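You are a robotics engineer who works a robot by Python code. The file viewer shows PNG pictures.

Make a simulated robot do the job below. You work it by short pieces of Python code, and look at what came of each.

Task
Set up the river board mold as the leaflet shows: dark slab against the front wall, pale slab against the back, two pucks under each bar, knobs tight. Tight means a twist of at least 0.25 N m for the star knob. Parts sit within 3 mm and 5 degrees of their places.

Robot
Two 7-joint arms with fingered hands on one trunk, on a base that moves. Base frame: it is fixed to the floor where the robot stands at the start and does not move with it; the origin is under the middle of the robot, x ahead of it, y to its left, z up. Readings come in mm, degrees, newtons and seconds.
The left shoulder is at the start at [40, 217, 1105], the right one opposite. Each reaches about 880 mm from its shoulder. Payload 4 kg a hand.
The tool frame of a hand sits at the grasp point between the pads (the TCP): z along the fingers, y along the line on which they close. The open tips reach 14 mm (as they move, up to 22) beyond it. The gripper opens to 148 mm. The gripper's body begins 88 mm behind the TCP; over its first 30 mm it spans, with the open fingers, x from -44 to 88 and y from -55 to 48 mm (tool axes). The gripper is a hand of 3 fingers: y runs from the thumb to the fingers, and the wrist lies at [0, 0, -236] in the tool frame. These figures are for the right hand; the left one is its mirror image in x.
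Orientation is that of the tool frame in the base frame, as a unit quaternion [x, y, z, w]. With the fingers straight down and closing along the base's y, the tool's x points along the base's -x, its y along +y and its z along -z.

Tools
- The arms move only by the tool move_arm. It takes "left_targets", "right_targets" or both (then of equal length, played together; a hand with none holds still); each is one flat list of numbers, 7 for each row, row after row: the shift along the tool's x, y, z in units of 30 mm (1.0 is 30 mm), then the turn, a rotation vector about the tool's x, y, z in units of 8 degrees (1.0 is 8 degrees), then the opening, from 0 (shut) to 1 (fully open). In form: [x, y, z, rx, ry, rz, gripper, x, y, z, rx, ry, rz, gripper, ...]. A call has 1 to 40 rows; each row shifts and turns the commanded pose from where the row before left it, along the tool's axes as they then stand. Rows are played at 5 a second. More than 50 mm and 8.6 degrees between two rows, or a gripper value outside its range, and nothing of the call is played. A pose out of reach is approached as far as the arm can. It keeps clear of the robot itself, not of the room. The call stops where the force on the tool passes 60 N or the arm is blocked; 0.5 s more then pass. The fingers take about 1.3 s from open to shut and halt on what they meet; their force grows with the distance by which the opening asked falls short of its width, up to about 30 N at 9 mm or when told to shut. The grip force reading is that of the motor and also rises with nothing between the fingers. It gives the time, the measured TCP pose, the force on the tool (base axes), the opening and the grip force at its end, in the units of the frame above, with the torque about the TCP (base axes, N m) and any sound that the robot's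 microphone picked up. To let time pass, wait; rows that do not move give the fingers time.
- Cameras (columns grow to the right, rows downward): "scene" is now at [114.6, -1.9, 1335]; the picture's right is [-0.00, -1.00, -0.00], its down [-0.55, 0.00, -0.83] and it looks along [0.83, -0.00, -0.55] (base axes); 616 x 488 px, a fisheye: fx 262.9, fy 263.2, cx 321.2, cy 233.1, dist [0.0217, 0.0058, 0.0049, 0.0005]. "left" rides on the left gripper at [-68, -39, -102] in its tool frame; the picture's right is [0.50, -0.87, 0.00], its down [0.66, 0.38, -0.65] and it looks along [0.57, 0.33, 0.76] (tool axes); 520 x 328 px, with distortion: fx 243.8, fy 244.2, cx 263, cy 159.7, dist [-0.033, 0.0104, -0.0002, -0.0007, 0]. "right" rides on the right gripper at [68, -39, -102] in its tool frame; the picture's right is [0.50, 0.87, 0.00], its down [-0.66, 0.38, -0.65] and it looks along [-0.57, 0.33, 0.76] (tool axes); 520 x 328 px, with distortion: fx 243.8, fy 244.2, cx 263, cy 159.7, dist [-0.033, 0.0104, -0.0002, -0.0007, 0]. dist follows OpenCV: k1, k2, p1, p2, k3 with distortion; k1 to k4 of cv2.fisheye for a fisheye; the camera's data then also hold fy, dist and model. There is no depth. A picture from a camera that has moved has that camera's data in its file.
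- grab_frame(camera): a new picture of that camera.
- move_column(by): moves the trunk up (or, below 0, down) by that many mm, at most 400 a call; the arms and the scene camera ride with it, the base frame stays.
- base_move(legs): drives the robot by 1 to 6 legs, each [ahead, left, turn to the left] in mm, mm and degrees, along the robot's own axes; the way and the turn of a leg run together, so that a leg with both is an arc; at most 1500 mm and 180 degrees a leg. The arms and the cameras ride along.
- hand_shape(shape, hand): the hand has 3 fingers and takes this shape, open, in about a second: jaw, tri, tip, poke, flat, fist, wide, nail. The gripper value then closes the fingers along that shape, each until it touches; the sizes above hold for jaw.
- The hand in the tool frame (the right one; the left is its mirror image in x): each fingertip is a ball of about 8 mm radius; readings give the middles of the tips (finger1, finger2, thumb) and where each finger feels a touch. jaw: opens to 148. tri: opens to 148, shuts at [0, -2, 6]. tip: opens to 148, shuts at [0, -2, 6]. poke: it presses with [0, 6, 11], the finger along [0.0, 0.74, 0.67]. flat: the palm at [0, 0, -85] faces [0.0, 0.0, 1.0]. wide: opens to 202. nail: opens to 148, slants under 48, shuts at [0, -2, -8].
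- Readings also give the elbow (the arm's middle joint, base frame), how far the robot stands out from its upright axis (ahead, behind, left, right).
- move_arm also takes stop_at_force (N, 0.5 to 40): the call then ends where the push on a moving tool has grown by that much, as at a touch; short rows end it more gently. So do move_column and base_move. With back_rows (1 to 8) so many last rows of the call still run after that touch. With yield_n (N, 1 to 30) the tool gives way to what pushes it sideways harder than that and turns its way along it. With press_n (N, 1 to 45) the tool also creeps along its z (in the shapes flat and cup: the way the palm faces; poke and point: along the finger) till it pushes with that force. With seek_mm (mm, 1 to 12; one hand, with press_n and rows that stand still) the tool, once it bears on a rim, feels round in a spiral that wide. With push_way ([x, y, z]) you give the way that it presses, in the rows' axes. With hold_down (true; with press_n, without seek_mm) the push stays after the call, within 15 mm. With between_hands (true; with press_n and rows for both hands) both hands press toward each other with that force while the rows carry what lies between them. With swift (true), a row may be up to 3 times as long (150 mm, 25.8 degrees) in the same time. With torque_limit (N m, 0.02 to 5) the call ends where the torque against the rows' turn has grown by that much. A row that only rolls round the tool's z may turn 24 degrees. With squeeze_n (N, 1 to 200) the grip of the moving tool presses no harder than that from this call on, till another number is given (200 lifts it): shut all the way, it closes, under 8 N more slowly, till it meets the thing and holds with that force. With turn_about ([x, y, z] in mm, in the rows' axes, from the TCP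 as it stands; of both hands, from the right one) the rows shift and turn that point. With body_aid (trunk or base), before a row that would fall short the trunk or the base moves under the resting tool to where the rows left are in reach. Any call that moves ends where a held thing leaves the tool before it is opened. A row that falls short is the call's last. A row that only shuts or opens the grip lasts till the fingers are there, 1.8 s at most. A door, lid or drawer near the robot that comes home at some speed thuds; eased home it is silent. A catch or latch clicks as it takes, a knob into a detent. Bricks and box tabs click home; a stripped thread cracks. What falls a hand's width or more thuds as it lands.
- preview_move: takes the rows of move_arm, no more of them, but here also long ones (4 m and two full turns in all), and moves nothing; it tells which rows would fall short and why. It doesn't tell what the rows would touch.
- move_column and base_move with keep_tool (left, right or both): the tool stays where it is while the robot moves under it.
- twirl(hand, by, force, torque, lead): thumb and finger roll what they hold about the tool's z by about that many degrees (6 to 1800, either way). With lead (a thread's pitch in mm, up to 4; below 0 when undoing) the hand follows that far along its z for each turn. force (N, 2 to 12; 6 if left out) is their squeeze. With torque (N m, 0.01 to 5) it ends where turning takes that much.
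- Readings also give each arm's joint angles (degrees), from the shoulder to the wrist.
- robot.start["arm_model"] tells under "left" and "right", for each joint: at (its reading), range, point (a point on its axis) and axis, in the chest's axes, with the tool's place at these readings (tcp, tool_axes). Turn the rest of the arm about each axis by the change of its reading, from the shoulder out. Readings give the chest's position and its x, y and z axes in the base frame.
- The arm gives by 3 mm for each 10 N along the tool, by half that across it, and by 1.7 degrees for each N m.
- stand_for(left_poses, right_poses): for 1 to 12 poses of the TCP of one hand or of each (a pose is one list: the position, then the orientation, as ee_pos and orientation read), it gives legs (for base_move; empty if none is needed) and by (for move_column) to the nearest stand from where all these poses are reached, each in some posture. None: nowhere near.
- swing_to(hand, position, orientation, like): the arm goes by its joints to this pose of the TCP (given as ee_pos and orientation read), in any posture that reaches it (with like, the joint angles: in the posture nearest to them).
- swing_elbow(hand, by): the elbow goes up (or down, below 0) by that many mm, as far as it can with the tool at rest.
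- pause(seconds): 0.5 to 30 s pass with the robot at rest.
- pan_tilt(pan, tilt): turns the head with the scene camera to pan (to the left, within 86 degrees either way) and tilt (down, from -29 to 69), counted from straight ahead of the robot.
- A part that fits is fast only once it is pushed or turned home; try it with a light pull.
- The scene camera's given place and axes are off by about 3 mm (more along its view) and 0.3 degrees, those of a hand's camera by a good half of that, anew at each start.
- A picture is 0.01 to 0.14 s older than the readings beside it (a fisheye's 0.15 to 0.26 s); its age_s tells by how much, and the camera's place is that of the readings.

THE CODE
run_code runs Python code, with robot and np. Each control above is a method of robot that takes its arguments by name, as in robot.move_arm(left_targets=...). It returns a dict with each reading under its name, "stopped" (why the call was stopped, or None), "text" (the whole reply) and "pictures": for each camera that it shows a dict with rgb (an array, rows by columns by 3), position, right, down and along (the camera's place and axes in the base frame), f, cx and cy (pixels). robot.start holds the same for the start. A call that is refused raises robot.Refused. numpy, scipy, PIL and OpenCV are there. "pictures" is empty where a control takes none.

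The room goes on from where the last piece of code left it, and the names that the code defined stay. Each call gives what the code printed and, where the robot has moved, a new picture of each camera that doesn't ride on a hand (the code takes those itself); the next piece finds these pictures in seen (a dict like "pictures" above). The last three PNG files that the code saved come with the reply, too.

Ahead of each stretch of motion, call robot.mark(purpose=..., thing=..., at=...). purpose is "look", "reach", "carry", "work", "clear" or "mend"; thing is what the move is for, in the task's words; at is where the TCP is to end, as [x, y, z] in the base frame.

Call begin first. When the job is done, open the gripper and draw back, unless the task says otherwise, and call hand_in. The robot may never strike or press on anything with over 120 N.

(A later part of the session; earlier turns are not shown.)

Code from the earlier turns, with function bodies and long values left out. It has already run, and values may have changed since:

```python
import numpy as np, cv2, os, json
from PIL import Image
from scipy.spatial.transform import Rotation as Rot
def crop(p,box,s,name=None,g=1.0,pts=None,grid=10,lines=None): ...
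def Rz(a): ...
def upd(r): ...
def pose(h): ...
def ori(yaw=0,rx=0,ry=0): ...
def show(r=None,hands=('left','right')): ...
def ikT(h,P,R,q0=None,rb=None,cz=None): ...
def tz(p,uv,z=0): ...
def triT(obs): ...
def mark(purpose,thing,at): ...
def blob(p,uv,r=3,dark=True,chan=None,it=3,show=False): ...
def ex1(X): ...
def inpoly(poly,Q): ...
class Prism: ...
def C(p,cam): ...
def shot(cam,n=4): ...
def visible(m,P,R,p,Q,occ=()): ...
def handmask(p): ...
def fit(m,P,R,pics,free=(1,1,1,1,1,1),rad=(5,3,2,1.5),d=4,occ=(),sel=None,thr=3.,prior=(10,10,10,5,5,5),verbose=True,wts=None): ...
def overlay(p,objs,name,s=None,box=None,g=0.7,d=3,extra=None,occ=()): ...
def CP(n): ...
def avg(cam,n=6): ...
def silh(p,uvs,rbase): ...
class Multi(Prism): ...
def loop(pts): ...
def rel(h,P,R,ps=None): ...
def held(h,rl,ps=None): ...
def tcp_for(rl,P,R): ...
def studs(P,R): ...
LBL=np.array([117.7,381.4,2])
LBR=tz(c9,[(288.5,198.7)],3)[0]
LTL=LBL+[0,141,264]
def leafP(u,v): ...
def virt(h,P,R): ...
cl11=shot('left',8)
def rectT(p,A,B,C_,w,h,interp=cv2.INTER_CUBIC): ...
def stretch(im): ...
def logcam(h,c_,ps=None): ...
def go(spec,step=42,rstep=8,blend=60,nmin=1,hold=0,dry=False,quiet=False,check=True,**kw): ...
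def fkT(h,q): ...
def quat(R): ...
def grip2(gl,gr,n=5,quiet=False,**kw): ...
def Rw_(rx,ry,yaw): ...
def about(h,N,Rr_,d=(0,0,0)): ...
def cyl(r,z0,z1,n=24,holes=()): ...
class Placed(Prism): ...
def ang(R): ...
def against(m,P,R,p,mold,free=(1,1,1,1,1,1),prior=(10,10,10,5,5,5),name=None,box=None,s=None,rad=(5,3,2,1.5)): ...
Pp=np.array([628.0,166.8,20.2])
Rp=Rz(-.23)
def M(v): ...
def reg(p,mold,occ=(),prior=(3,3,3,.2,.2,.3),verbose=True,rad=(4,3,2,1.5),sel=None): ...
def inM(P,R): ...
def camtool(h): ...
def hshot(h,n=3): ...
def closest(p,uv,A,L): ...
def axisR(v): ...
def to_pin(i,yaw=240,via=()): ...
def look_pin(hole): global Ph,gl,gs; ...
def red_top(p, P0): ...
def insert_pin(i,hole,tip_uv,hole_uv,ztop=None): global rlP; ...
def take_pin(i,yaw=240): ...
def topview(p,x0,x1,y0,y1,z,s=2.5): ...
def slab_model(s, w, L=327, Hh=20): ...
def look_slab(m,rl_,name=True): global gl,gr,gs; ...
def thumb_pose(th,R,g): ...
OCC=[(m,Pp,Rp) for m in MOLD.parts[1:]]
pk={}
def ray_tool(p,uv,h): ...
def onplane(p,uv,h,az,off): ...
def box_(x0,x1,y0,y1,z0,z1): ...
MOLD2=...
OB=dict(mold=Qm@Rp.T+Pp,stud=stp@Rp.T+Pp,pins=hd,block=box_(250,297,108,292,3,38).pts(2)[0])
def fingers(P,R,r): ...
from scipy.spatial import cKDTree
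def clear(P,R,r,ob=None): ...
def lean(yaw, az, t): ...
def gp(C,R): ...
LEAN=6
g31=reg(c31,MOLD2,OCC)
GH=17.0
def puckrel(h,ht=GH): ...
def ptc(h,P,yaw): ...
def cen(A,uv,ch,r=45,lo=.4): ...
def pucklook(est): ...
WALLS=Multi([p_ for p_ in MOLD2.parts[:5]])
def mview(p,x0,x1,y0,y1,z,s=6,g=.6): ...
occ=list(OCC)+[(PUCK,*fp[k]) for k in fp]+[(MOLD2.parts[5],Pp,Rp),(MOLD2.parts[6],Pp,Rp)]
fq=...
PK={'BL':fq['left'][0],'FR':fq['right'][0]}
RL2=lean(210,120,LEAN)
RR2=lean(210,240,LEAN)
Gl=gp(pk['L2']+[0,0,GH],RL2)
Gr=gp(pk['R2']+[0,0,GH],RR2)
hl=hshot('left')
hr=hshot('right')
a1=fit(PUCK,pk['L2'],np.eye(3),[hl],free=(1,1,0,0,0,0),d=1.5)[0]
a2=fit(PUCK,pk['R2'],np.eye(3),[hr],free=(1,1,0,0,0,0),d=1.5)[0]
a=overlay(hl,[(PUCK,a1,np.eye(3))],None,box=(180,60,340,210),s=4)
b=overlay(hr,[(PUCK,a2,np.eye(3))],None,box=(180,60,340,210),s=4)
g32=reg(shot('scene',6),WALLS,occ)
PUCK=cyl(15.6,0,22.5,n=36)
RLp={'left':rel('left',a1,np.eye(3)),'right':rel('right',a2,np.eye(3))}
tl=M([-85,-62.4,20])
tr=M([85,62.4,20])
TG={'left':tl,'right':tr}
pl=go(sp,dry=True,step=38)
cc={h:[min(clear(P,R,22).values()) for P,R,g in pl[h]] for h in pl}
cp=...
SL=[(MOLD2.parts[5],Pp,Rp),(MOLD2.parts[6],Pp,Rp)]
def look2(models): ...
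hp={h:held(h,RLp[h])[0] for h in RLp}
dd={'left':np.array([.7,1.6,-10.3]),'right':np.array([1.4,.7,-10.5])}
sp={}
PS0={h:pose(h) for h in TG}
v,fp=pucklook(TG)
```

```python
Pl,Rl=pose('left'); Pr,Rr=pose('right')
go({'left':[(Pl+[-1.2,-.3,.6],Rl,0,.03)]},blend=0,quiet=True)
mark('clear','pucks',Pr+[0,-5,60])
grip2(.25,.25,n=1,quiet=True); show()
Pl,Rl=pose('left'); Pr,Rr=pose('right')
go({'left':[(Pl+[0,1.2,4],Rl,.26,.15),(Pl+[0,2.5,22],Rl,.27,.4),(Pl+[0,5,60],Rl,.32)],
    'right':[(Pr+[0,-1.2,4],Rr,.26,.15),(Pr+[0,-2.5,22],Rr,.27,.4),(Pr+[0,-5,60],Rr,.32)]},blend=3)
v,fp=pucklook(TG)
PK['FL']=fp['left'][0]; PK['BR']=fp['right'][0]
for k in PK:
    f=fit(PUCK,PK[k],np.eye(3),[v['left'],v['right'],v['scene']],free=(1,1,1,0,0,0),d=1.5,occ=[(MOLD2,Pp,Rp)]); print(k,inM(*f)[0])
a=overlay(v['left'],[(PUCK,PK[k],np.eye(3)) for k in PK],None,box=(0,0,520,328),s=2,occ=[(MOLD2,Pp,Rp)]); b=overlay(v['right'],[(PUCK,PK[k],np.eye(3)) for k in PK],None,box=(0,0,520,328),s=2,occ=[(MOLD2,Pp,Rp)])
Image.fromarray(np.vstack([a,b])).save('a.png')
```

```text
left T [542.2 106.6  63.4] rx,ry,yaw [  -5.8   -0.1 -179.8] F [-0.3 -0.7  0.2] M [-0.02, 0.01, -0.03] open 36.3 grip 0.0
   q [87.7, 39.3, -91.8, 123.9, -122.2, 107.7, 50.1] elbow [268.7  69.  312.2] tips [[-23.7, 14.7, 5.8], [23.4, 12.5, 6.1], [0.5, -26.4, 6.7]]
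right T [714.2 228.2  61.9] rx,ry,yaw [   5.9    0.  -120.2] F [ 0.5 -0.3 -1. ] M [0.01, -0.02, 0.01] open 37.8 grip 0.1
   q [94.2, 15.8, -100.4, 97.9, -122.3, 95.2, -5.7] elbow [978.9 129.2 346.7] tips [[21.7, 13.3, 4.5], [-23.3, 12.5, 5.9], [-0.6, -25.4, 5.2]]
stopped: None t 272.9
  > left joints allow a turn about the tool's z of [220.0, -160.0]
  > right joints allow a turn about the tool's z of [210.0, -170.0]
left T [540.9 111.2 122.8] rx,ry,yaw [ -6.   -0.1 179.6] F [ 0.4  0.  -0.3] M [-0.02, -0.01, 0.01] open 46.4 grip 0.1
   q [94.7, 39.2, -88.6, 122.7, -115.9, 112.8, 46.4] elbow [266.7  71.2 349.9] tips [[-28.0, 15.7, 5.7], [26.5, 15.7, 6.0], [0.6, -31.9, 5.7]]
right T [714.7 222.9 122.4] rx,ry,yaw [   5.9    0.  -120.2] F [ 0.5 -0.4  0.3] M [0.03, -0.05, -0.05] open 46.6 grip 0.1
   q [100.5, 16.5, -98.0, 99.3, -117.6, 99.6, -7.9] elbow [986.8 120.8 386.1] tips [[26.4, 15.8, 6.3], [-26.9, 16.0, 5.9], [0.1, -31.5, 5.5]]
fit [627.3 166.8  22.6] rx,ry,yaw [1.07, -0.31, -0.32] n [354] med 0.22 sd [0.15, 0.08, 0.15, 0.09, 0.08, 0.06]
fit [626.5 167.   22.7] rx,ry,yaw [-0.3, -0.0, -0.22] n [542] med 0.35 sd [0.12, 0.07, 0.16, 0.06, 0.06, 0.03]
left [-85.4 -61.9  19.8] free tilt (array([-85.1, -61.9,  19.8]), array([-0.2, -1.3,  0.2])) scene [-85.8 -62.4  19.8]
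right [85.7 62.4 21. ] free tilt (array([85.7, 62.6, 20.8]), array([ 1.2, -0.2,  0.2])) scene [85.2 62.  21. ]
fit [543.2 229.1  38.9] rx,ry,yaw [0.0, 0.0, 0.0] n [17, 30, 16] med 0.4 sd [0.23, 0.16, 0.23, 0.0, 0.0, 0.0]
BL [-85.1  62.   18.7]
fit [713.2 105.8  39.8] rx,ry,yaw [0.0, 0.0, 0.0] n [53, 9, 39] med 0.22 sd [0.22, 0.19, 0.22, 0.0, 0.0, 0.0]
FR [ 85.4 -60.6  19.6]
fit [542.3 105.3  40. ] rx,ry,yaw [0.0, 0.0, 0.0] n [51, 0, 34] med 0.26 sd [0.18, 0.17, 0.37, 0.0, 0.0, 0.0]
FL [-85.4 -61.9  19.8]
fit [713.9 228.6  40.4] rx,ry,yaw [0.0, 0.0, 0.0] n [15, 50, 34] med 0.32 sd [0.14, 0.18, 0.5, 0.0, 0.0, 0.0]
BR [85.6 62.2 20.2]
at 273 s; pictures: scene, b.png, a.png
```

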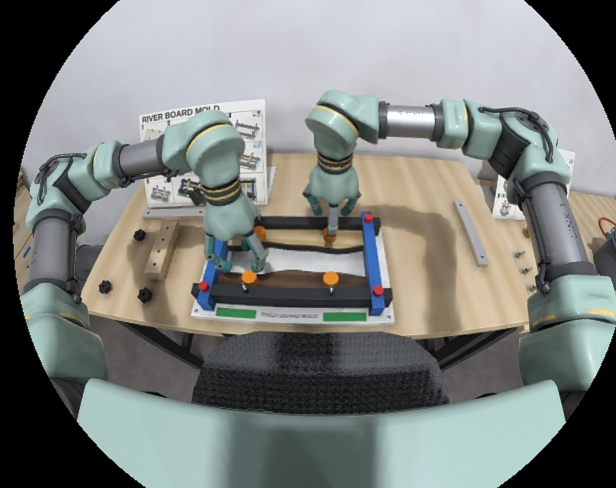

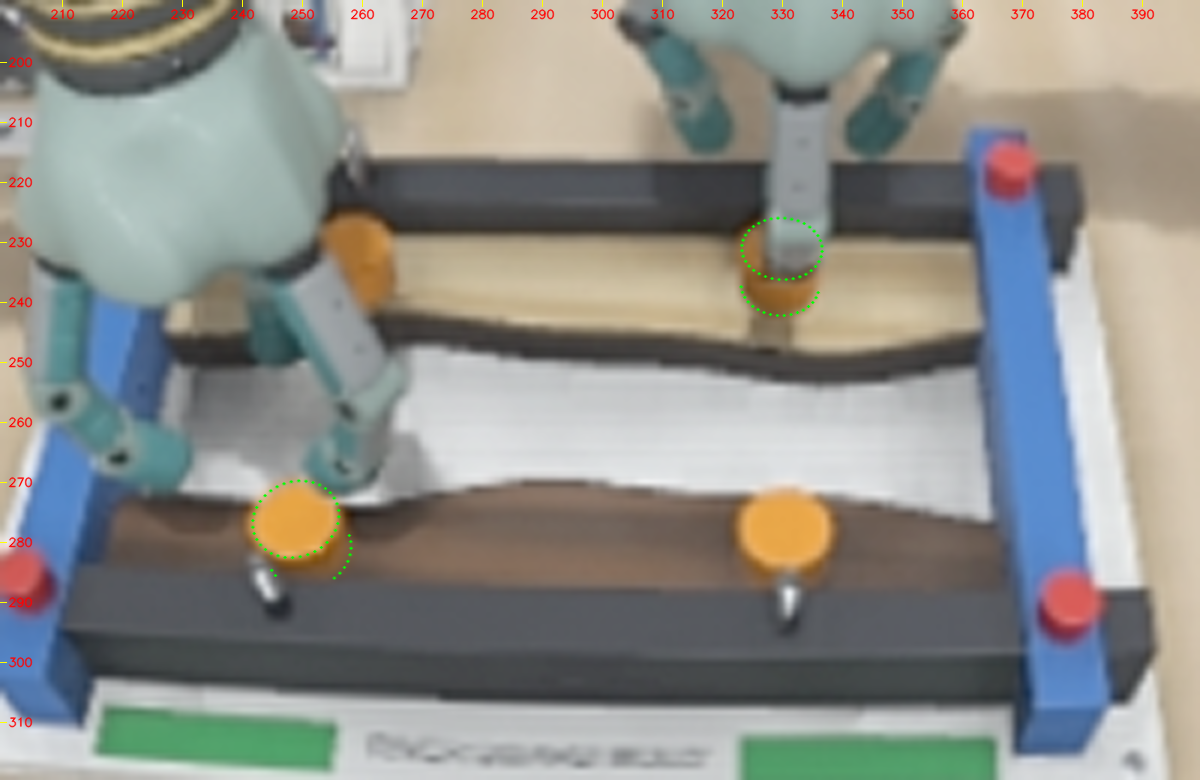

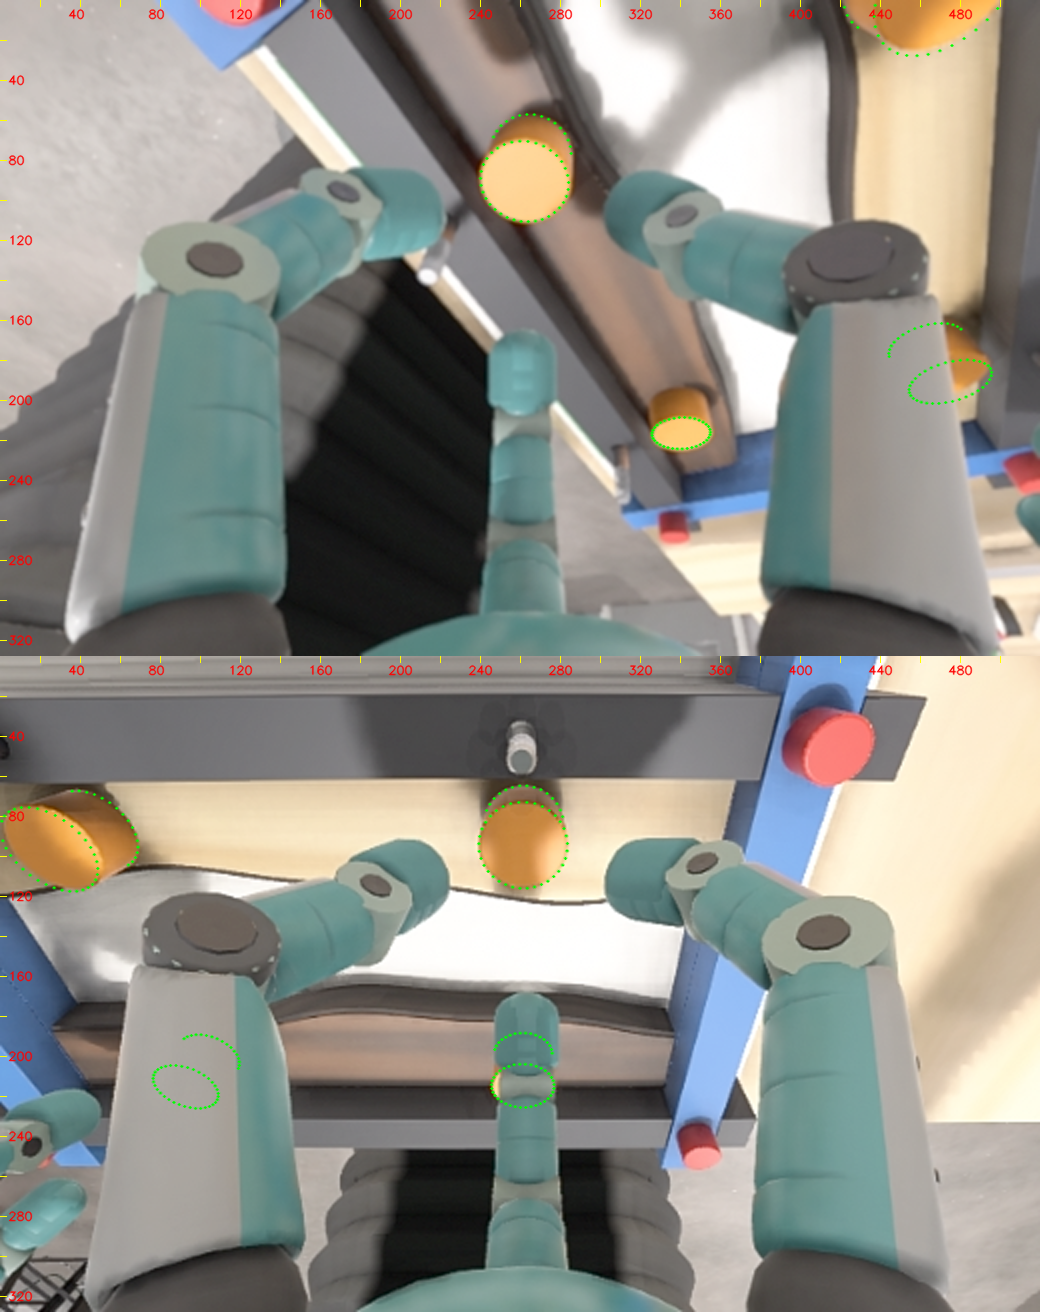

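```python
print(LBL,LTL,LBR)
def bar_model(L=235,w=30,h=16,rh=4.5): return Prism(np.array([[-L/2,-w/2],[L/2,-w/2],[L/2,w/2],[-L/2,w/2]],float),(0,1),0,h,[(-97.5,0,rh),(97.5,0,rh)])
crop(g32,(440,190,500,275),11,'a.png'); crop(g31,(135,195,225,230),12,'b.png')
crop(cl11,(290,0,520,80),5,'c.png',.8)
```

```text
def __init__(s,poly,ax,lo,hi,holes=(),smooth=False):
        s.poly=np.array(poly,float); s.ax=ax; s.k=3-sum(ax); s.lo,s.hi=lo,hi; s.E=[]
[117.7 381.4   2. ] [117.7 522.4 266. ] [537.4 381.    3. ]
at 273 s; pictures: a.png, b.png, c.png
```

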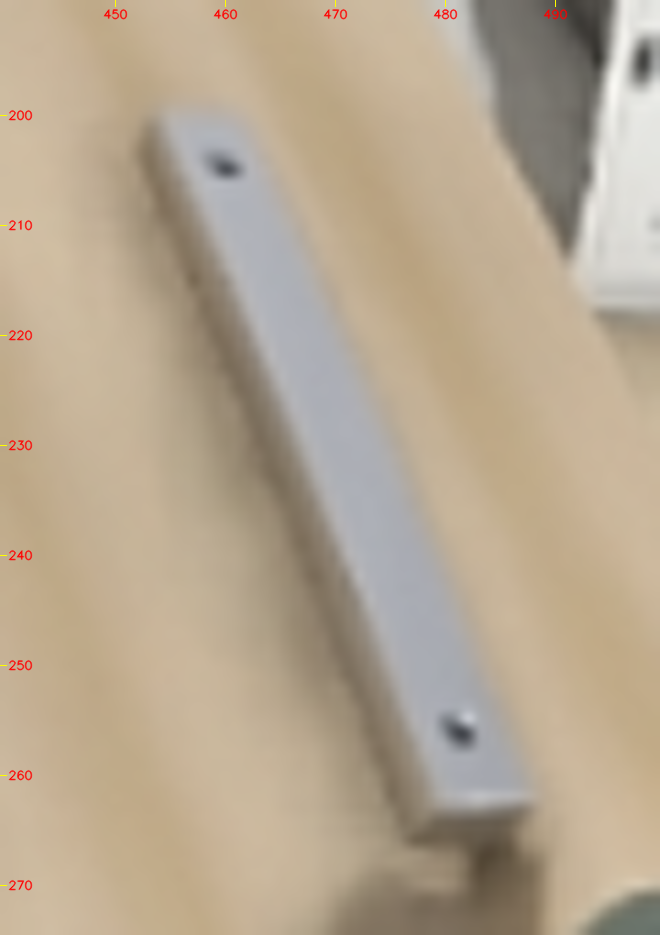

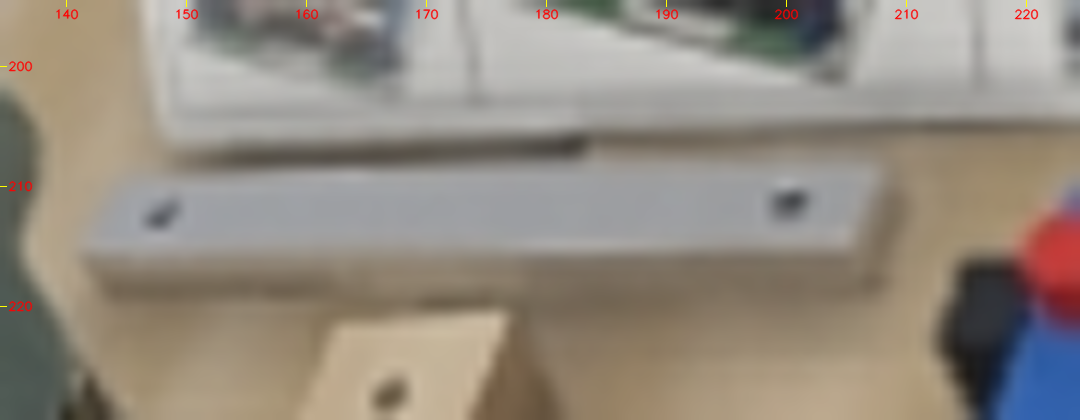

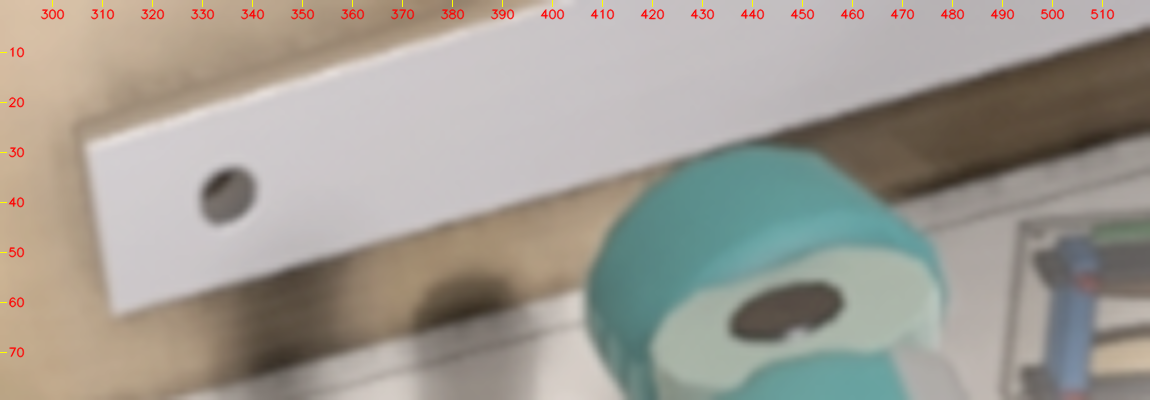

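```python
def bar_model(L=235,w=30,h=16,rh=4.5): return Prism(np.array([[-L/2,-w/2],[L/2,-w/2],[L/2,w/2],[-L/2,w/2]],float),(0,1),0,h,[(np.array([s*97.5,0,h]),rh) for s in(-1,1)])
for z in(14,17,20,23):
    a=tz(g32,[blob(g32,(459.8,204.5),2.5),blob(g32,(481.2,256),2.5)],z); b=tz(g31,[blob(g31,(148,212.3),2.5),blob(g31,(200.2,211.3),2.5)],z)
    print(z,a[:,:2].round(1).tolist(),np.linalg.norm(a[0]-a[1]).round(1),b[:,:2].round(1).tolist(),np.linalg.norm(b[0]-b[1]).round(1))
print(tz(cl11,[(306.5,28.3),(312.3,62.8),(335.2,38.6),(329.5,38.6),(340.8,38.6),(400,0.5),(420,33.5)],18))
print(triT([(cl11,(335.2,38.6)),(g31,blob(g31,(200.2,211.3),2.5))]))
for L_,w_,h_ in((235,30,16),(240,30,15),(240,28,15),(245,30,15),(240,30,12),(240,30,20)):
    m=bar_model(L_,w_,h_); print(L_,w_,h_)
    B2=fit(m,[1123,281,2.5],Rz(89.2),[g32],free=(1,1,0,0,0,1),d=3); B1=fit(m,[242.5,339,2.5],Rz(0),[g31,cl11],free=(1,1,0,0,0,1),d=3)
```

```text
14 [[1129.0, 381.8], [1126.9, 186.1]] 195.8 [[141.5, 341.0], [337.4, 340.7]] 195.9
17 [[1126.5, 378.7], [1124.4, 184.1]] 194.6 [[144.7, 338.1], [339.5, 337.8]] 194.8
20 [[1124.0, 375.5], [1121.9, 182.1]] 193.5 [[147.9, 335.2], [341.5, 334.9]] 193.6
23 [[1121.5, 372.4], [1119.4, 180.0]] 192.4 [[151.1, 332.3], [343.6, 331.9]] 192.5
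[[362.1 322.8  18. ]
 [362.4 353.   18. ]
 [339.8 337.9  18. ]
 [344.5 336.5  18. ]
 [335.1 339.3  18. ]
 [286.9 324.   18. ]
 [268.9 354.4  18. ]]
(array([339.3, 338.3,  16.6]), [array([ 0.2, -0.2]), array([ 0.1, -0. ])])
235 30 16
fit [1123.   279.4    2.5] rx,ry,yaw [0.0, 0.0, 89.68] n [304] med 0.17 sd [0.2, 0.55, 0.0, 0.0, 0.0, 0.16]
fit [243.6 337.9   2.5] rx,ry,yaw [0.0, 0.0, -0.05] n [272, 126] med 0.31 sd [0.2, 0.2, 0.0, 0.0, 0.0, 0.14]
240 30 15
fit [1123.8  281.     2.5] rx,ry,yaw [0.0, 0.0, 89.61] n [311] med 0.14 sd [0.2, 0.37, 0.0, 0.0, 0.0, 0.16]
fit [242.2 338.6   2.5] rx,ry,yaw [0.0, 0.0, -0.32] n [281, 133] med 0.29 sd [0.14, 0.19, 0.0, 0.0, 0.0, 0.12]
240 28 15
fit [1123.1  281.     2.5] rx,ry,yaw [0.0, 0.0, 89.64] n [309] med 0.3 sd [0.23, 0.39, 0.0, 0.0, 0.0, 0.18]
fit [242.1 339.3   2.5] rx,ry,yaw [0.0, 0.0, 0.08] n [268, 138] med 0.4 sd [0.17, 0.23, 0.0, 0.0, 0.0, 0.18]
245 30 15
fit [1123.8  282.4    2.5] rx,ry,yaw [0.0, 0.0, 89.56] n [313] med 0.18 sd [0.21, 0.59, 0.0, 0.0, 0.0, 0.17]
fit [239.9 338.9   2.5] rx,ry,yaw [0.0, 0.0, -0.51] n [279, 125] med 0.33 sd [0.16, 0.18, 0.0, 0.0, 0.0, 0.12]
240 30 12
fit [1126.5  283.2    2.5] rx,ry,yaw [0.0, 0.0, 89.65] n [282] med 0.14 sd [0.21, 0.48, 0.0, 0.0, 0.0, 0.16]
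fit [241.5 340.3   2.5] rx,ry,yaw [0.0, 0.0, -0.61] n [275, 119] med 0.22 sd [0.23, 0.09, 0.0, 0.0, 0.0, 0.08]
240 30 20
fit [1120.5  277.7    2.5] rx,ry,yaw [0.0, 0.0, 89.52] n [313] med 0.12 sd [0.2, 0.45, 0.0, 0.0, 0.0, 0.16]
fit [243.1 335.4   2.5] rx,ry,yaw [0.0, 0.0, 0.74] n [275, 124] med 0.48 sd [0.16, 0.27, 0.0, 0.0, 0.0, 0.18]
at 273 s; pictures: none, as the robot has not moved
```

```python
BAR=bar_model(240,30,14.5,4.8)
B1=(np.array([242.0,338.3,2.5]),Rz(-.15)); B2=(np.array([1125.0,281.6,2.5]),Rz(89.5))
uu,vv=np.meshgrid(np.linspace(0,1,140),np.linspace(0,1,100))
OB['leaf']=(LBL+uu[...,None]*(LBR-LBL)+vv[...,None]*(LTL-LBL)).reshape(-1,3)
OB['pucks']=np.concatenate([PUCK.pts(2)[0]+PK[k] for k in PK])
RB1=ori(179.85); RB2=ori(89.5)
G1=B1[0]+RB1@[0,9,0]+[0,0,15.5]; G2=B2[0]+RB2@[0,7.7,0]+[0,0,15.5]; print(G1,G2,clear(G1,RB1,38))
sp={'left':[(np.array([450,180,140]),RB1,.36),(G1+[45,-28,105],RB1,.405),(G1+[0,0,42],RB1,.405)],
    'right':[(np.array([820,235,142]),ori(205),.36),(G2+[-50,-5,100],ori(100),.44),(G2+[0,0,42],RB2,.44)]}
pl=go(sp,dry=True,step=38,rstep=8.4)
cc={h:[min(clear(P,R,8+74*g).values()) for P,R,g in pl[h]] for h in pl}; print(cc)
sp2={h:sp[h]+[(G,R,None)] for h,G,R in(('left',G1,RB1),('right',G2,RB2))}
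_=go(sp2,dry=True)
print(ikT('left',G1,RB1)[:3],ikT('right',G2,RB2)[:3])
```

```text
[242.  329.3  18. ] [1117.3  281.7   18. ] {'mold': 108.9, 'stud': 234.9, 'pins': 113.4, 'block': 4.7, 'pucks': 230.4, 'leaf': 5.4}
20 rows: every row is in reach
left fingertips at the last pose, as now bent (base frame): [[985.0, -222.0, 915.0], [1032.0, -248.0, 915.0], [1032.0, -193.0, 915.0]]
right fingertips at the last pose, as now bent (base frame): [[1732.0, -702.0, 912.0], [1758.0, -655.0, 912.0], [1787.0, -702.0, 912.0]]
{'left': [30.7, 38.5, 52.3, 58.5, 58.7, 61.5, 60.7, 60.7, 59.0, 61.1, 64.6, 65.7, 72.1, 74.4, 70.5, 60.5, 48.3, 33.7, 22.9, 20.4], 'right': [22.3, 23.0, 41.1, 60.6, 62.3, 62.4, 63.4, 64.7, 65.8, 71.7, 82.0, 95.5, 110.3, 126.7, 145.7, 166.5, 186.8, 211.1, 229.3, 238.5]}
22 rows: every row is in reach
left fingertips at the last pose, as now bent (base frame): [[984.0, -221.0, 873.0], [1032.0, -247.0, 872.0], [1031.0, -192.0, 873.0]]
right fingertips at the last pose, as now bent (base frame): [[1732.0, -703.0, 870.0], [1758.0, -656.0, 870.0], [1787.0, -703.0, 870.0]]
(array([  87.3,   43.1, -101.6,   49.2, -110.9,   94. ,  -23. ]), np.float64(0.0), np.float64(0.0)) (array([  87.8,   52.7, -100.6,   72.4, -115.2,   92.9,   82.4]), np.float64(0.0), np.float64(0.0))
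at 273 s; pictures: scene
```

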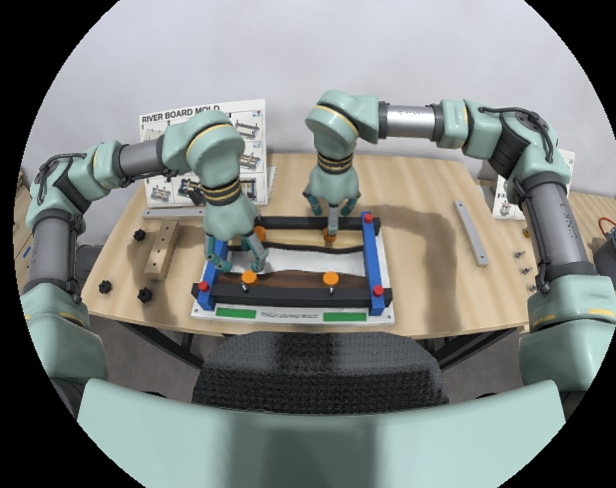

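```python
mark('reach','bars',G2)
go(sp,step=38,rstep=8.4)
hl=hshot('left'); hr=hshot('right')
b1=fit(BAR,*B1,[hl],free=(1,1,0,0,0,1),d=3); b2=fit(BAR,*B2,[hr],free=(1,1,0,0,0,1),d=3)
a=overlay(hl,[(BAR,*b1)],None,box=(0,0,520,328),s=2,extra=np.array([LBL+(LBR-LBL)*t for t in np.linspace(0,1,30)])); b=overlay(hr,[(BAR,*b2)],None,box=(0,0,520,328),s=2)
Image.fromarray(np.vstack([a,b])).save('a.png')
```

```text
stopped: None t 277.5
  > left joints allow a turn about the tool's z of [150.0, -200.0]
  > right joints allow a turn about the tool's z of [110.0, -250.0]
left T [242.  329.6  62.8] rx,ry,yaw [   0.1    0.5 -180. ] F [0.8 0.2 0.1] M [0.0, -0.04, -0.01] open 56.9 grip 0.1
   q [92.1, 45.4, -100.5, 53.6, -114.9, 100.3, -23.4] elbow [235.1  46.8 330. ] tips [[-32.3, 18.0, 8.2], [32.5, 18.9, 6.0], [-0.7, -36.8, 5.8]]
right T [1119.5  282.2   58.8] rx,ry,yaw [ 0.3 -0.2 89.8] F [ 0.3 -0.4  0.5] M [-0.0, -0.04, -0.03] open 62.9 grip 0.1
   q [87.2, 54.7, -90.3, 75.5, -124.2, 104.8, 78.2] elbow [1187.6    6.1  310.4] tips [[35.2, 20.3, 6.2], [-33.1, 20.5, 6.4], [0.5, -39.6, 5.9]]
fit [245.1 338.2   2.5] rx,ry,yaw [0.0, 0.0, -0.62] n [198] med 0.29 sd [0.36, 0.07, 0.0, 0.0, 0.0, 0.07]
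fit [1124.8  286.3    2.5] rx,ry,yaw [0.0, 0.0, 89.13] n [214] med 0.3 sd [0.05, 0.23, 0.0, 0.0, 0.0, 0.05]
at 277 s; pictures: scene, a.png
```

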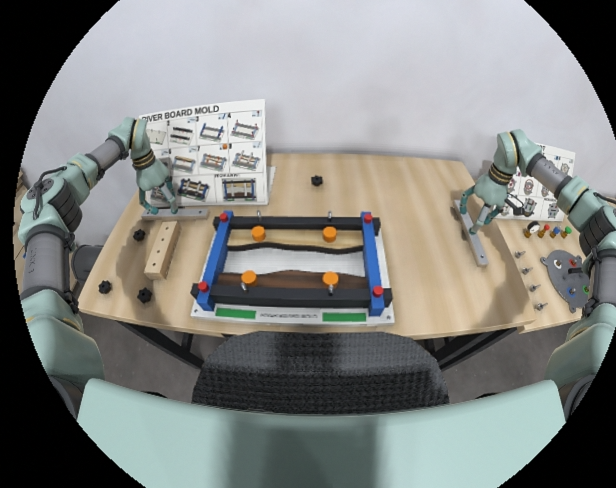

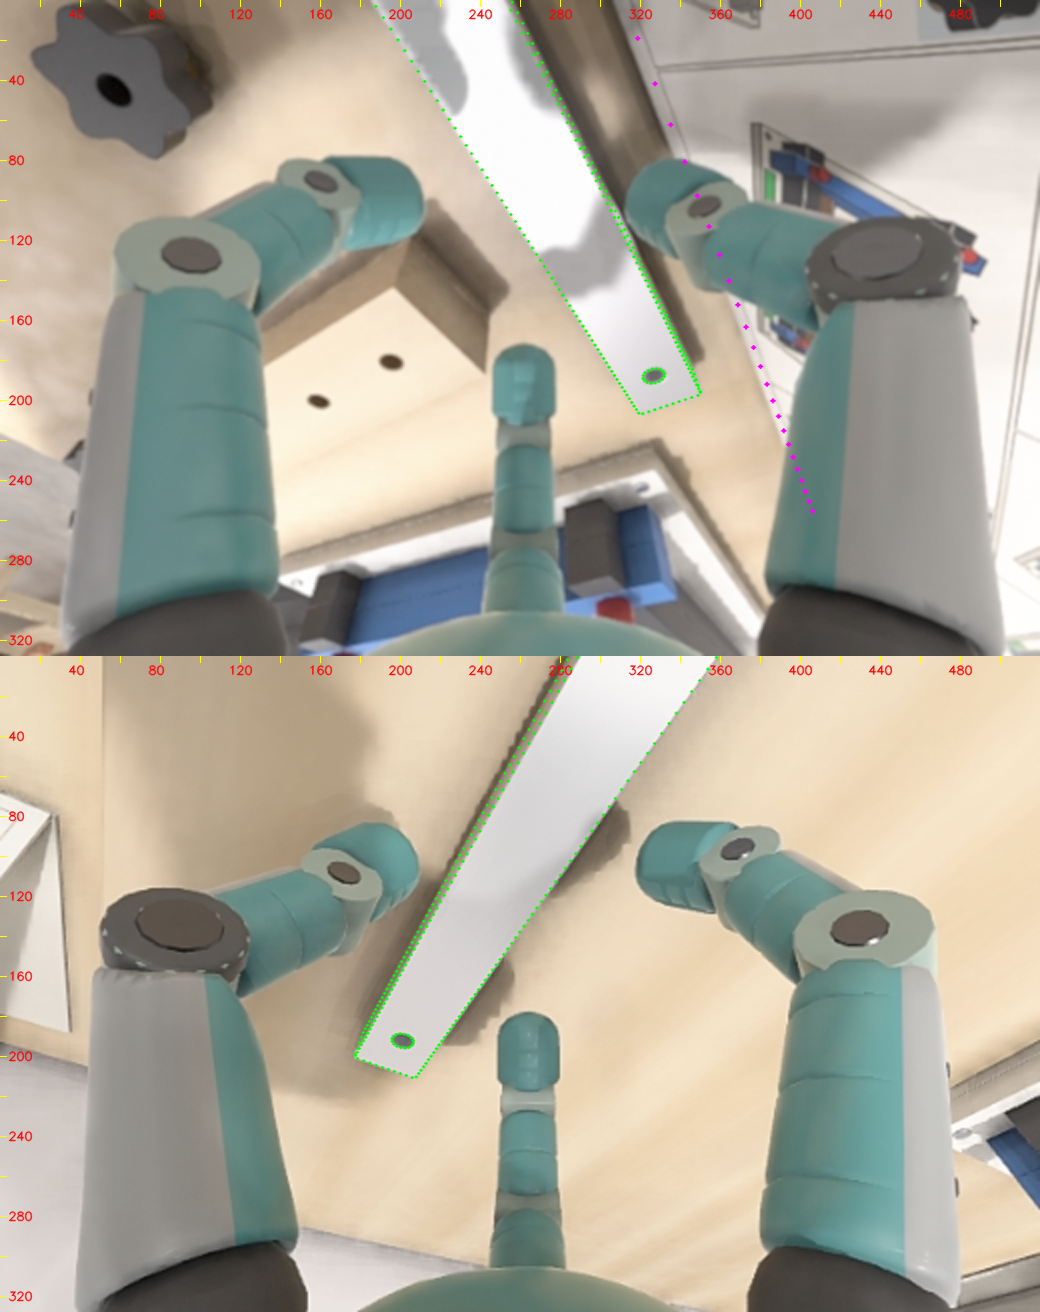

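```python
Pl,Rl=pose('left'); Pr,Rr=pose('right')
go({'left':[(Pl+[0,0,-43.2],Rl,.405,.45)],'right':[(Pr+[-1.2,0,-41.5],Rr,.44,.45)]},hold=1)
grip2(0,0,n=4,squeeze_n=14)
hl=hshot('left'); hr=hshot('right'); gs=reg(shot('scene'),WALLS,occ,verbose=False)
b1=fit(BAR,*B1,[hl,gs],free=(1,1,1,1,1,1),d=3); b2=fit(BAR,*B2,[hr,gs],free=(1,1,1,1,1,1),d=3)
a=overlay(hl,[(BAR,*b1)],None,box=(0,0,520,328),s=2); b=overlay(hr,[(BAR,*b2)],None,box=(0,0,520,328),s=2)
Image.fromarray(np.vstack([a,b])).save('a.png')
```

```text
stopped: None t 279.8
  > left joints allow a turn about the tool's z of [150.0, -200.0]
  > right joints allow a turn about the tool's z of [110.0, -250.0]
left T [241.8 330.4  20.2] rx,ry,yaw [   0.1    0.5 -180. ] F [-0.1  0.4 -0.3] M [-0.0, -0.01, 0.02] open 56.9 grip 0.0
   q [87.0, 44.6, -99.0, 51.7, -114.0, 95.3, -22.0] elbow [243.8  46.9 304.6] tips [[-32.3, 18.0, 8.2], [32.5, 18.9, 6.0], [-0.7, -36.8, 5.8]]
right T [1117.8  282.9   17.5] rx,ry,yaw [ 0.2 -0.1 89.3] F [-0.2  0.7  0.6] M [0.04, -0.0, 0.0] open 63.1 grip 0.1
   q [81.9, 53.6, -89.2, 74.1, -124.0, 99.7, 80.8] elbow [1188.     9.3  290.7] tips [[35.2, 20.3, 6.2], [-33.1, 20.5, 6.4], [0.5, -39.6, 5.9]]
stopped: None t 281.8
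  > left_mean force [0.02, -0.58, 0.26]
  > left_touch [[-14.4, 4.8, 3.2], [10.1, 4.8, 3.8], [-0.5, -24.7, 5.4]]
  > right_mean force [-0.34, 0.16, -0.09]
  > right_touch [[10.4, 6.1, 3.6], [-12.7, 5.8, 3.0], [0.4, -23.9, 5.7]]
  > left joints allow a turn about the tool's z of [150.0, -200.0]
  > right joints allow a turn about the tool's z of [110.0, -250.0]
left T [241.8 330.1  19.2] rx,ry,yaw [   0.1    0.5 -180. ] F [ 1.3 -1.2 -0.4] M [-0.02, -0.0, -0.01] open 34.9 grip 14.2
   q [86.9, 44.4, -99.0, 51.3, -113.9, 95.2, -22.2] elbow [245.5  48.8 305.2] tips [[-14.2, 10.7, 3.0], [10.0, 10.1, 3.8], [-0.5, -30.1, 5.5]]
right T [1116.5  281.9   17.8] rx,ry,yaw [ 0.2 -0.1 89.3] F [-0.5 -0.7  0.2] M [-0.01, -0.03, 0.01] open 33.9 grip 14.4
   q [81.9, 53.7, -89.1, 74.3, -124.0, 99.7, 80.9] elbow [1187.9   10.4  291.6] tips [[9.8, 11.2, 2.9], [-12.4, 12.0, 3.5], [0.0, -28.7, 5.9]]
fit [244.1 340.3   5.1] rx,ry,yaw [1.75, 0.38, -0.1] n [180, 151] med 0.24 sd [0.41, 0.07, 0.2, 0.34, 0.13, 0.05]
fit [1125.5  280.5    5.7] rx,ry,yaw [1.06, -2.06, 88.94] n [170, 170] med 0.22 sd [0.08, 0.36, 0.18, 0.1, 0.3, 0.05]
at 282 s; pictures: scene, a.png
```

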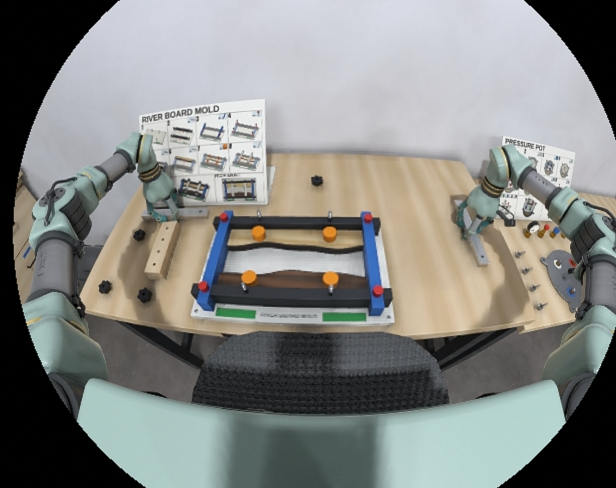

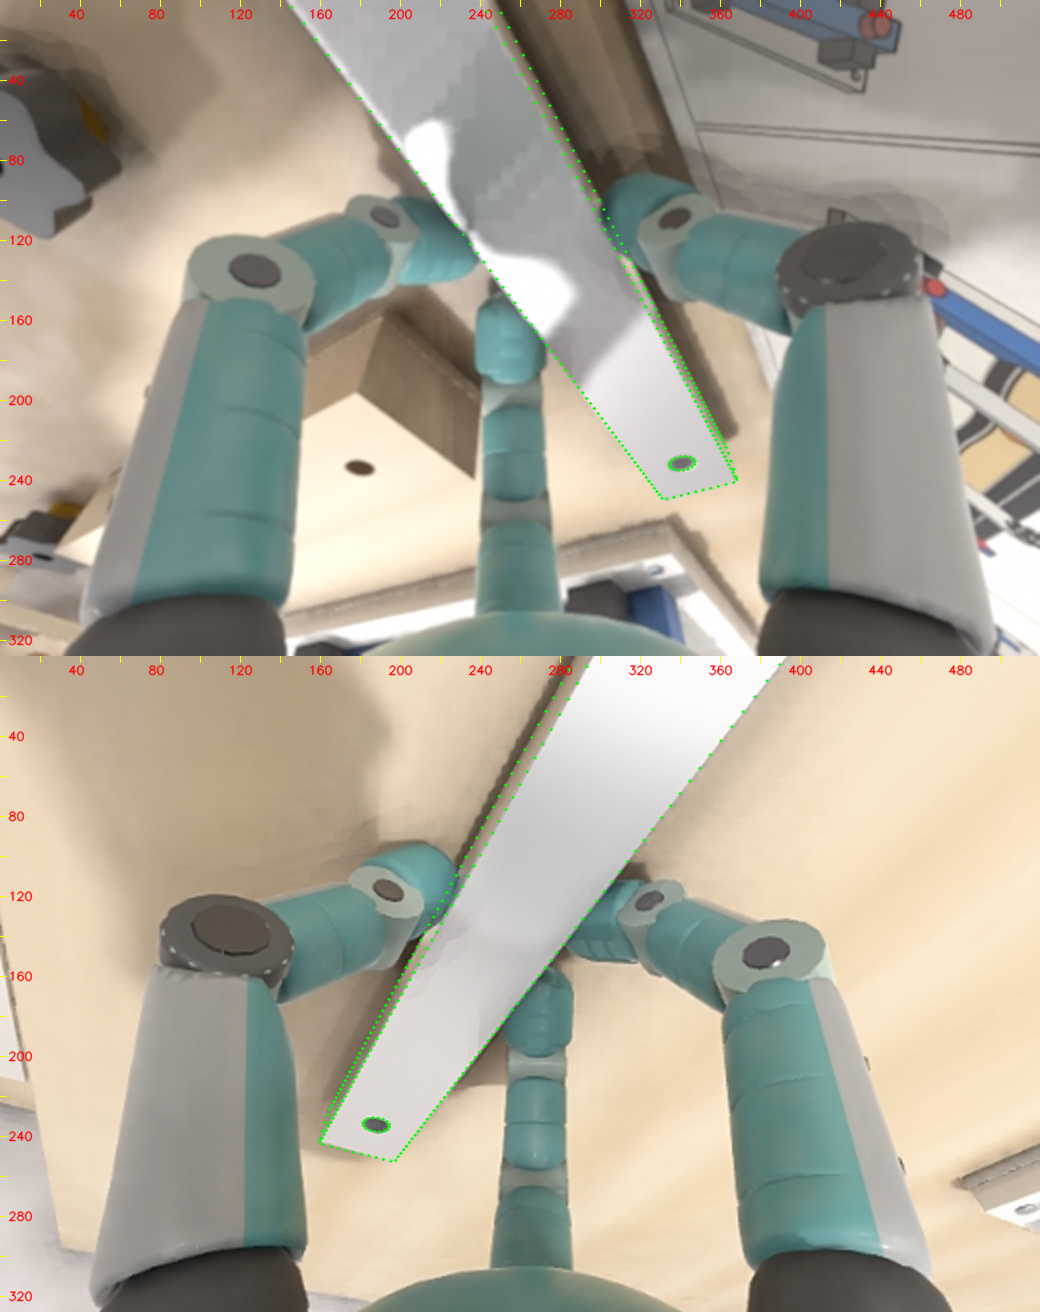

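```python
RB={'left':rel('left',*b1),'right':rel('right',*b2)}
Pl,Rl=pose('left'); Pr,Rr=pose('right')
mark('carry','bars',M([85-7.7,0,58]))
go({'left':[(Pl+[0,0,10],Rl,0,.2),(Pl+[0,-1,42],Rl,0,.45)],'right':[(Pr+[0,0,10],Rr,0,.2),(Pr+[0,0,42],Rr,0,.45)]},blend=3)
hl=hshot('left'); hr=hshot('right'); gs=reg(shot('scene'),WALLS,occ,verbose=False)
b1=fit(BAR,*held('left',RB['left']),[hl,gs],d=3); b2=fit(BAR,*held('right',RB['right']),[hr,gs],d=3)
for h,b_ in(('left',b1),('right',b2)):
    n_=rel(h,*b_); print(h,RB[h][0],n_[0],np.degrees(Rot.from_matrix(n_[1]@RB[h][1].T).as_rotvec())); RB[h]=n_
a=overlay(hl,[(BAR,*b1)],None,box=(0,0,520,328),s=2); b=overlay(hr,[(BAR,*b2)],None,box=(0,0,520,328),s=2)
Image.fromarray(np.vstack([a,b])).save('a.png')
```

```text
stopped: None t 283.2
  > left_touch [[-8.1, 4.4, 2.7], [3.6, 4.8, 3.0], [-0.2, -26.1, 6.3]]
  > right_touch [[5.5, 6.0, 2.9], [-9.0, 5.2, 2.9], [0.0, -23.9, 6.0]]
  > left joints allow a turn about the tool's z of [150.0, -200.0]
  > right joints allow a turn about the tool's z of [110.0, -250.0]
left T [242.4 329.7  60.6] rx,ry,yaw [   0.1    0.5 -180. ] F [-0.5  0.3 -3. ] M [-0.01, 0.0, 0.01] open 33.1 grip 13.9
   q [92.1, 45.6, -100.5, 54.1, -114.9, 100.1, -23.0] elbow [236.4  45.7 327.1] tips [[-10.5, 9.8, 1.2], [3.8, 9.3, 2.8], [0.0, -31.3, 6.3]]
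right T [1116.7  283.2   60.4] rx,ry,yaw [ 0.2  0.  89.3] F [-0.1  1.1 -2.7] M [-0.0, 0.04, 0.01] open 32.3 grip 14.0
   q [87.2, 54.5, -90.0, 75.8, -124.4, 105.3, 79.0] elbow [1191.5    8.   315.3] tips [[5.9, 11.3, 1.6], [-8.8, 11.4, 0.8], [0.0, -28.7, 5.9]]
fit [243.6 339.9  45.1] rx,ry,yaw [-3.8, -0.66, -3.66] n [180, 131] med 0.32 sd [0.56, 0.09, 0.31, 0.35, 0.18, 0.05]
fit [1125.9  283.6   47.5] rx,ry,yaw [0.77, 1.26, 86.87] n [170, 162] med 0.22 sd [0.09, 0.42, 0.19, 0.11, 0.36, 0.05]
left [  2.4 -10.2  14.1] [  1.3 -10.2  15.5] [-5.5  1.1  3.6]
right [ 1.4 -9.1 12.1] [-0.5 -9.3 12.9] [-3.2  0.3  2.1]
at 283 s; pictures: scene, a.png
```

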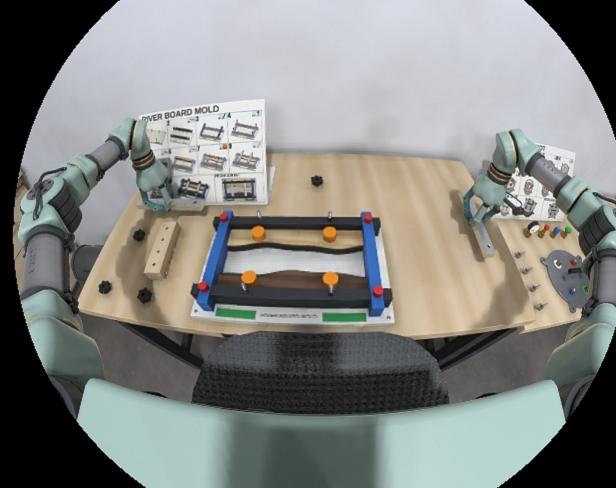

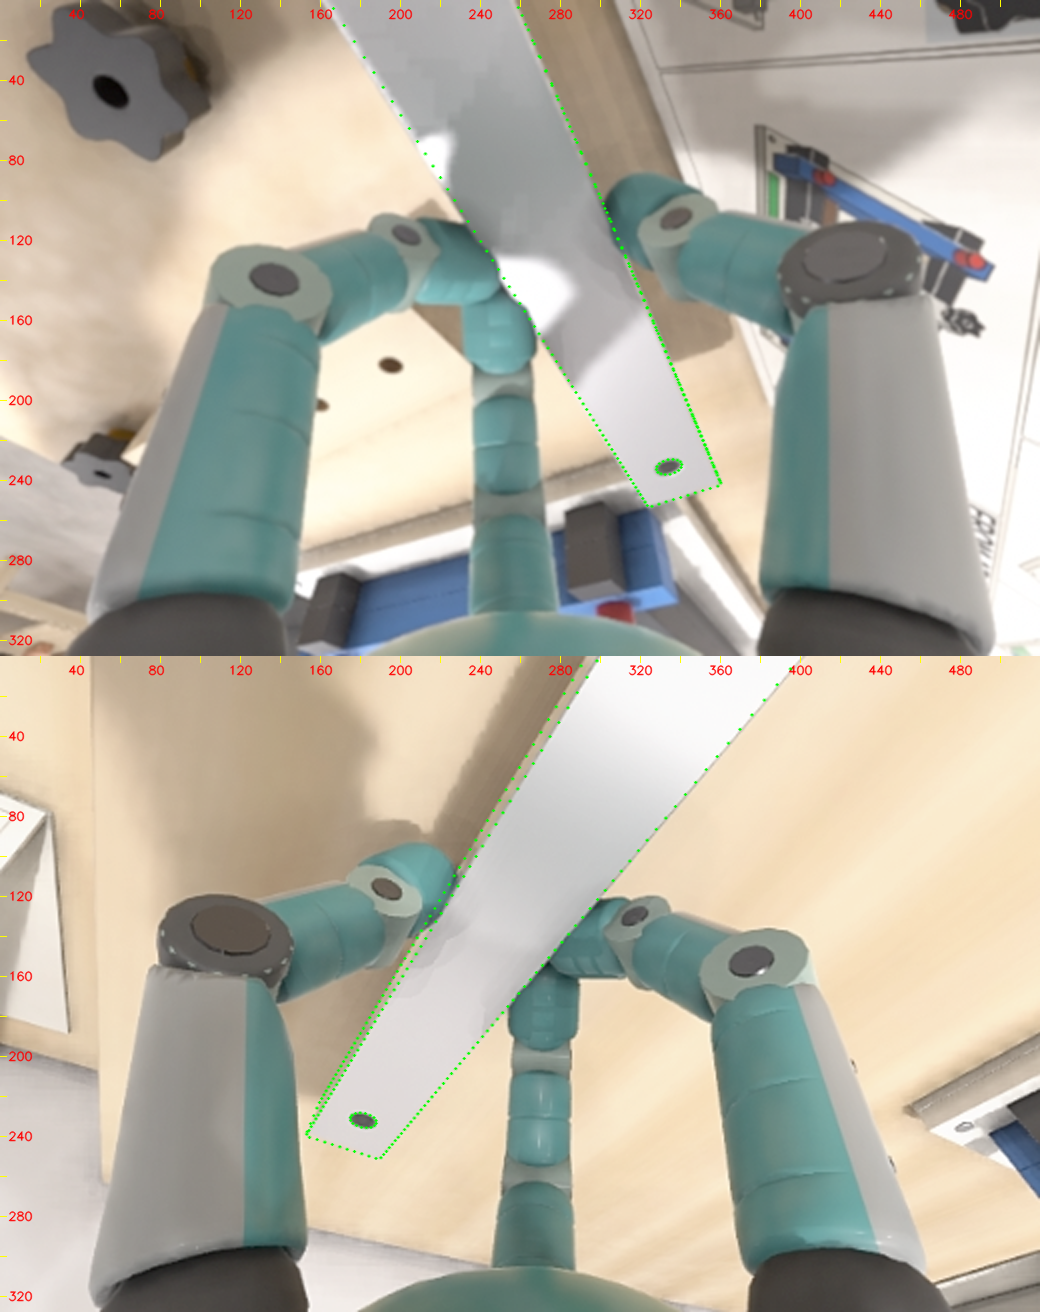

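```python
r=upd(robot.pause(seconds=1.5)); show(r)
hl2=hshot('left'); hr2=hshot('right'); gs=reg(shot('scene'),WALLS,occ,verbose=False)
for h,p_ in(('left',hl2),('right',hr2)):
    b_=fit(BAR,*held(h,RB[h]),[p_,gs],d=3)
    n_=rel(h,*b_); print(h,RB[h][0],n_[0],np.degrees(Rot.from_matrix(n_[1]@RB[h][1].T).as_rotvec()))
box=(190,80,340,200)
Image.fromarray(np.vstack([np.hstack([crop(p_,box,4) for p_ in q]) for q in((hl,hl2),(hr,hr2))])).save('a.png')
print(np.abs(hl['rgb'].astype(float)-hl2['rgb'])[80:260,190:370].max(),np.abs(hr['rgb'].astype(float)-hr2['rgb'])[80:260,140:340].max())
```

```text
stopped: None t 284.7
  > left_mean force [0.0, 0.11, -3.38]
  > left_touch [[-7.5, 4.8, 2.2], [4.0, 5.3, 3.9], [-0.1, -26.0, 6.5]]
  > right_mean force [-0.07, -0.05, -3.48]
  > right_touch [[6.7, 4.7, 4.5], [-8.8, 4.8, 3.0], [-0.2, -25.4, 5.6]]
left T [242.1 329.8  60.9] rx,ry,yaw [  -0.     0.5 -180. ] F [-0.1  0.  -4.2] M [-0.03, 0.04, 0.0] open 32.8 grip 13.4
   q [92.1, 45.6, -100.6, 53.9, -114.8, 100.2, -23.2] elbow [237.3  45.  329. ] tips [[-8.6, 8.7, 0.6], [4.2, 8.3, 2.1], [0.0, -31.3, 6.3]]
right T [1116.8  282.9   60.5] rx,ry,yaw [ 0.2  0.  89.3] F [-0.4 -0.1 -3.5] M [0.0, 0.08, 0.05] open 32.7 grip 13.9
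   q [87.2, 54.5, -90.0, 75.9, -124.4, 105.3, 79.0] elbow [1191.5    8.   315.3] tips [[6.6, 9.8, 1.9], [-7.9, 10.8, 0.5], [-0.1, -29.9, 6.4]]
fit [243.5 340.4  44.8] rx,ry,yaw [-4.26, -1.08, -2.48] n [182, 154] med 0.37 sd [0.54, 0.08, 0.32, 0.36, 0.19, 0.05]
left [  1.3 -10.2  15.5] [  1.5 -10.7  16.1] [-0.4  0.3 -1.2]
fit [1124.7  285.5   46.6] rx,ry,yaw [0.82, 9.03, 87.65] n [185, 172] med 0.25 sd [0.06, 0.59, 0.23, 0.14, 0.29, 0.04]
right [-0.5 -9.3 12.9] [-2.7 -7.9 13.9] [-7.8 -0.  -0.8]
136.0 176.0
at 285 s; pictures: scene, a.png
```

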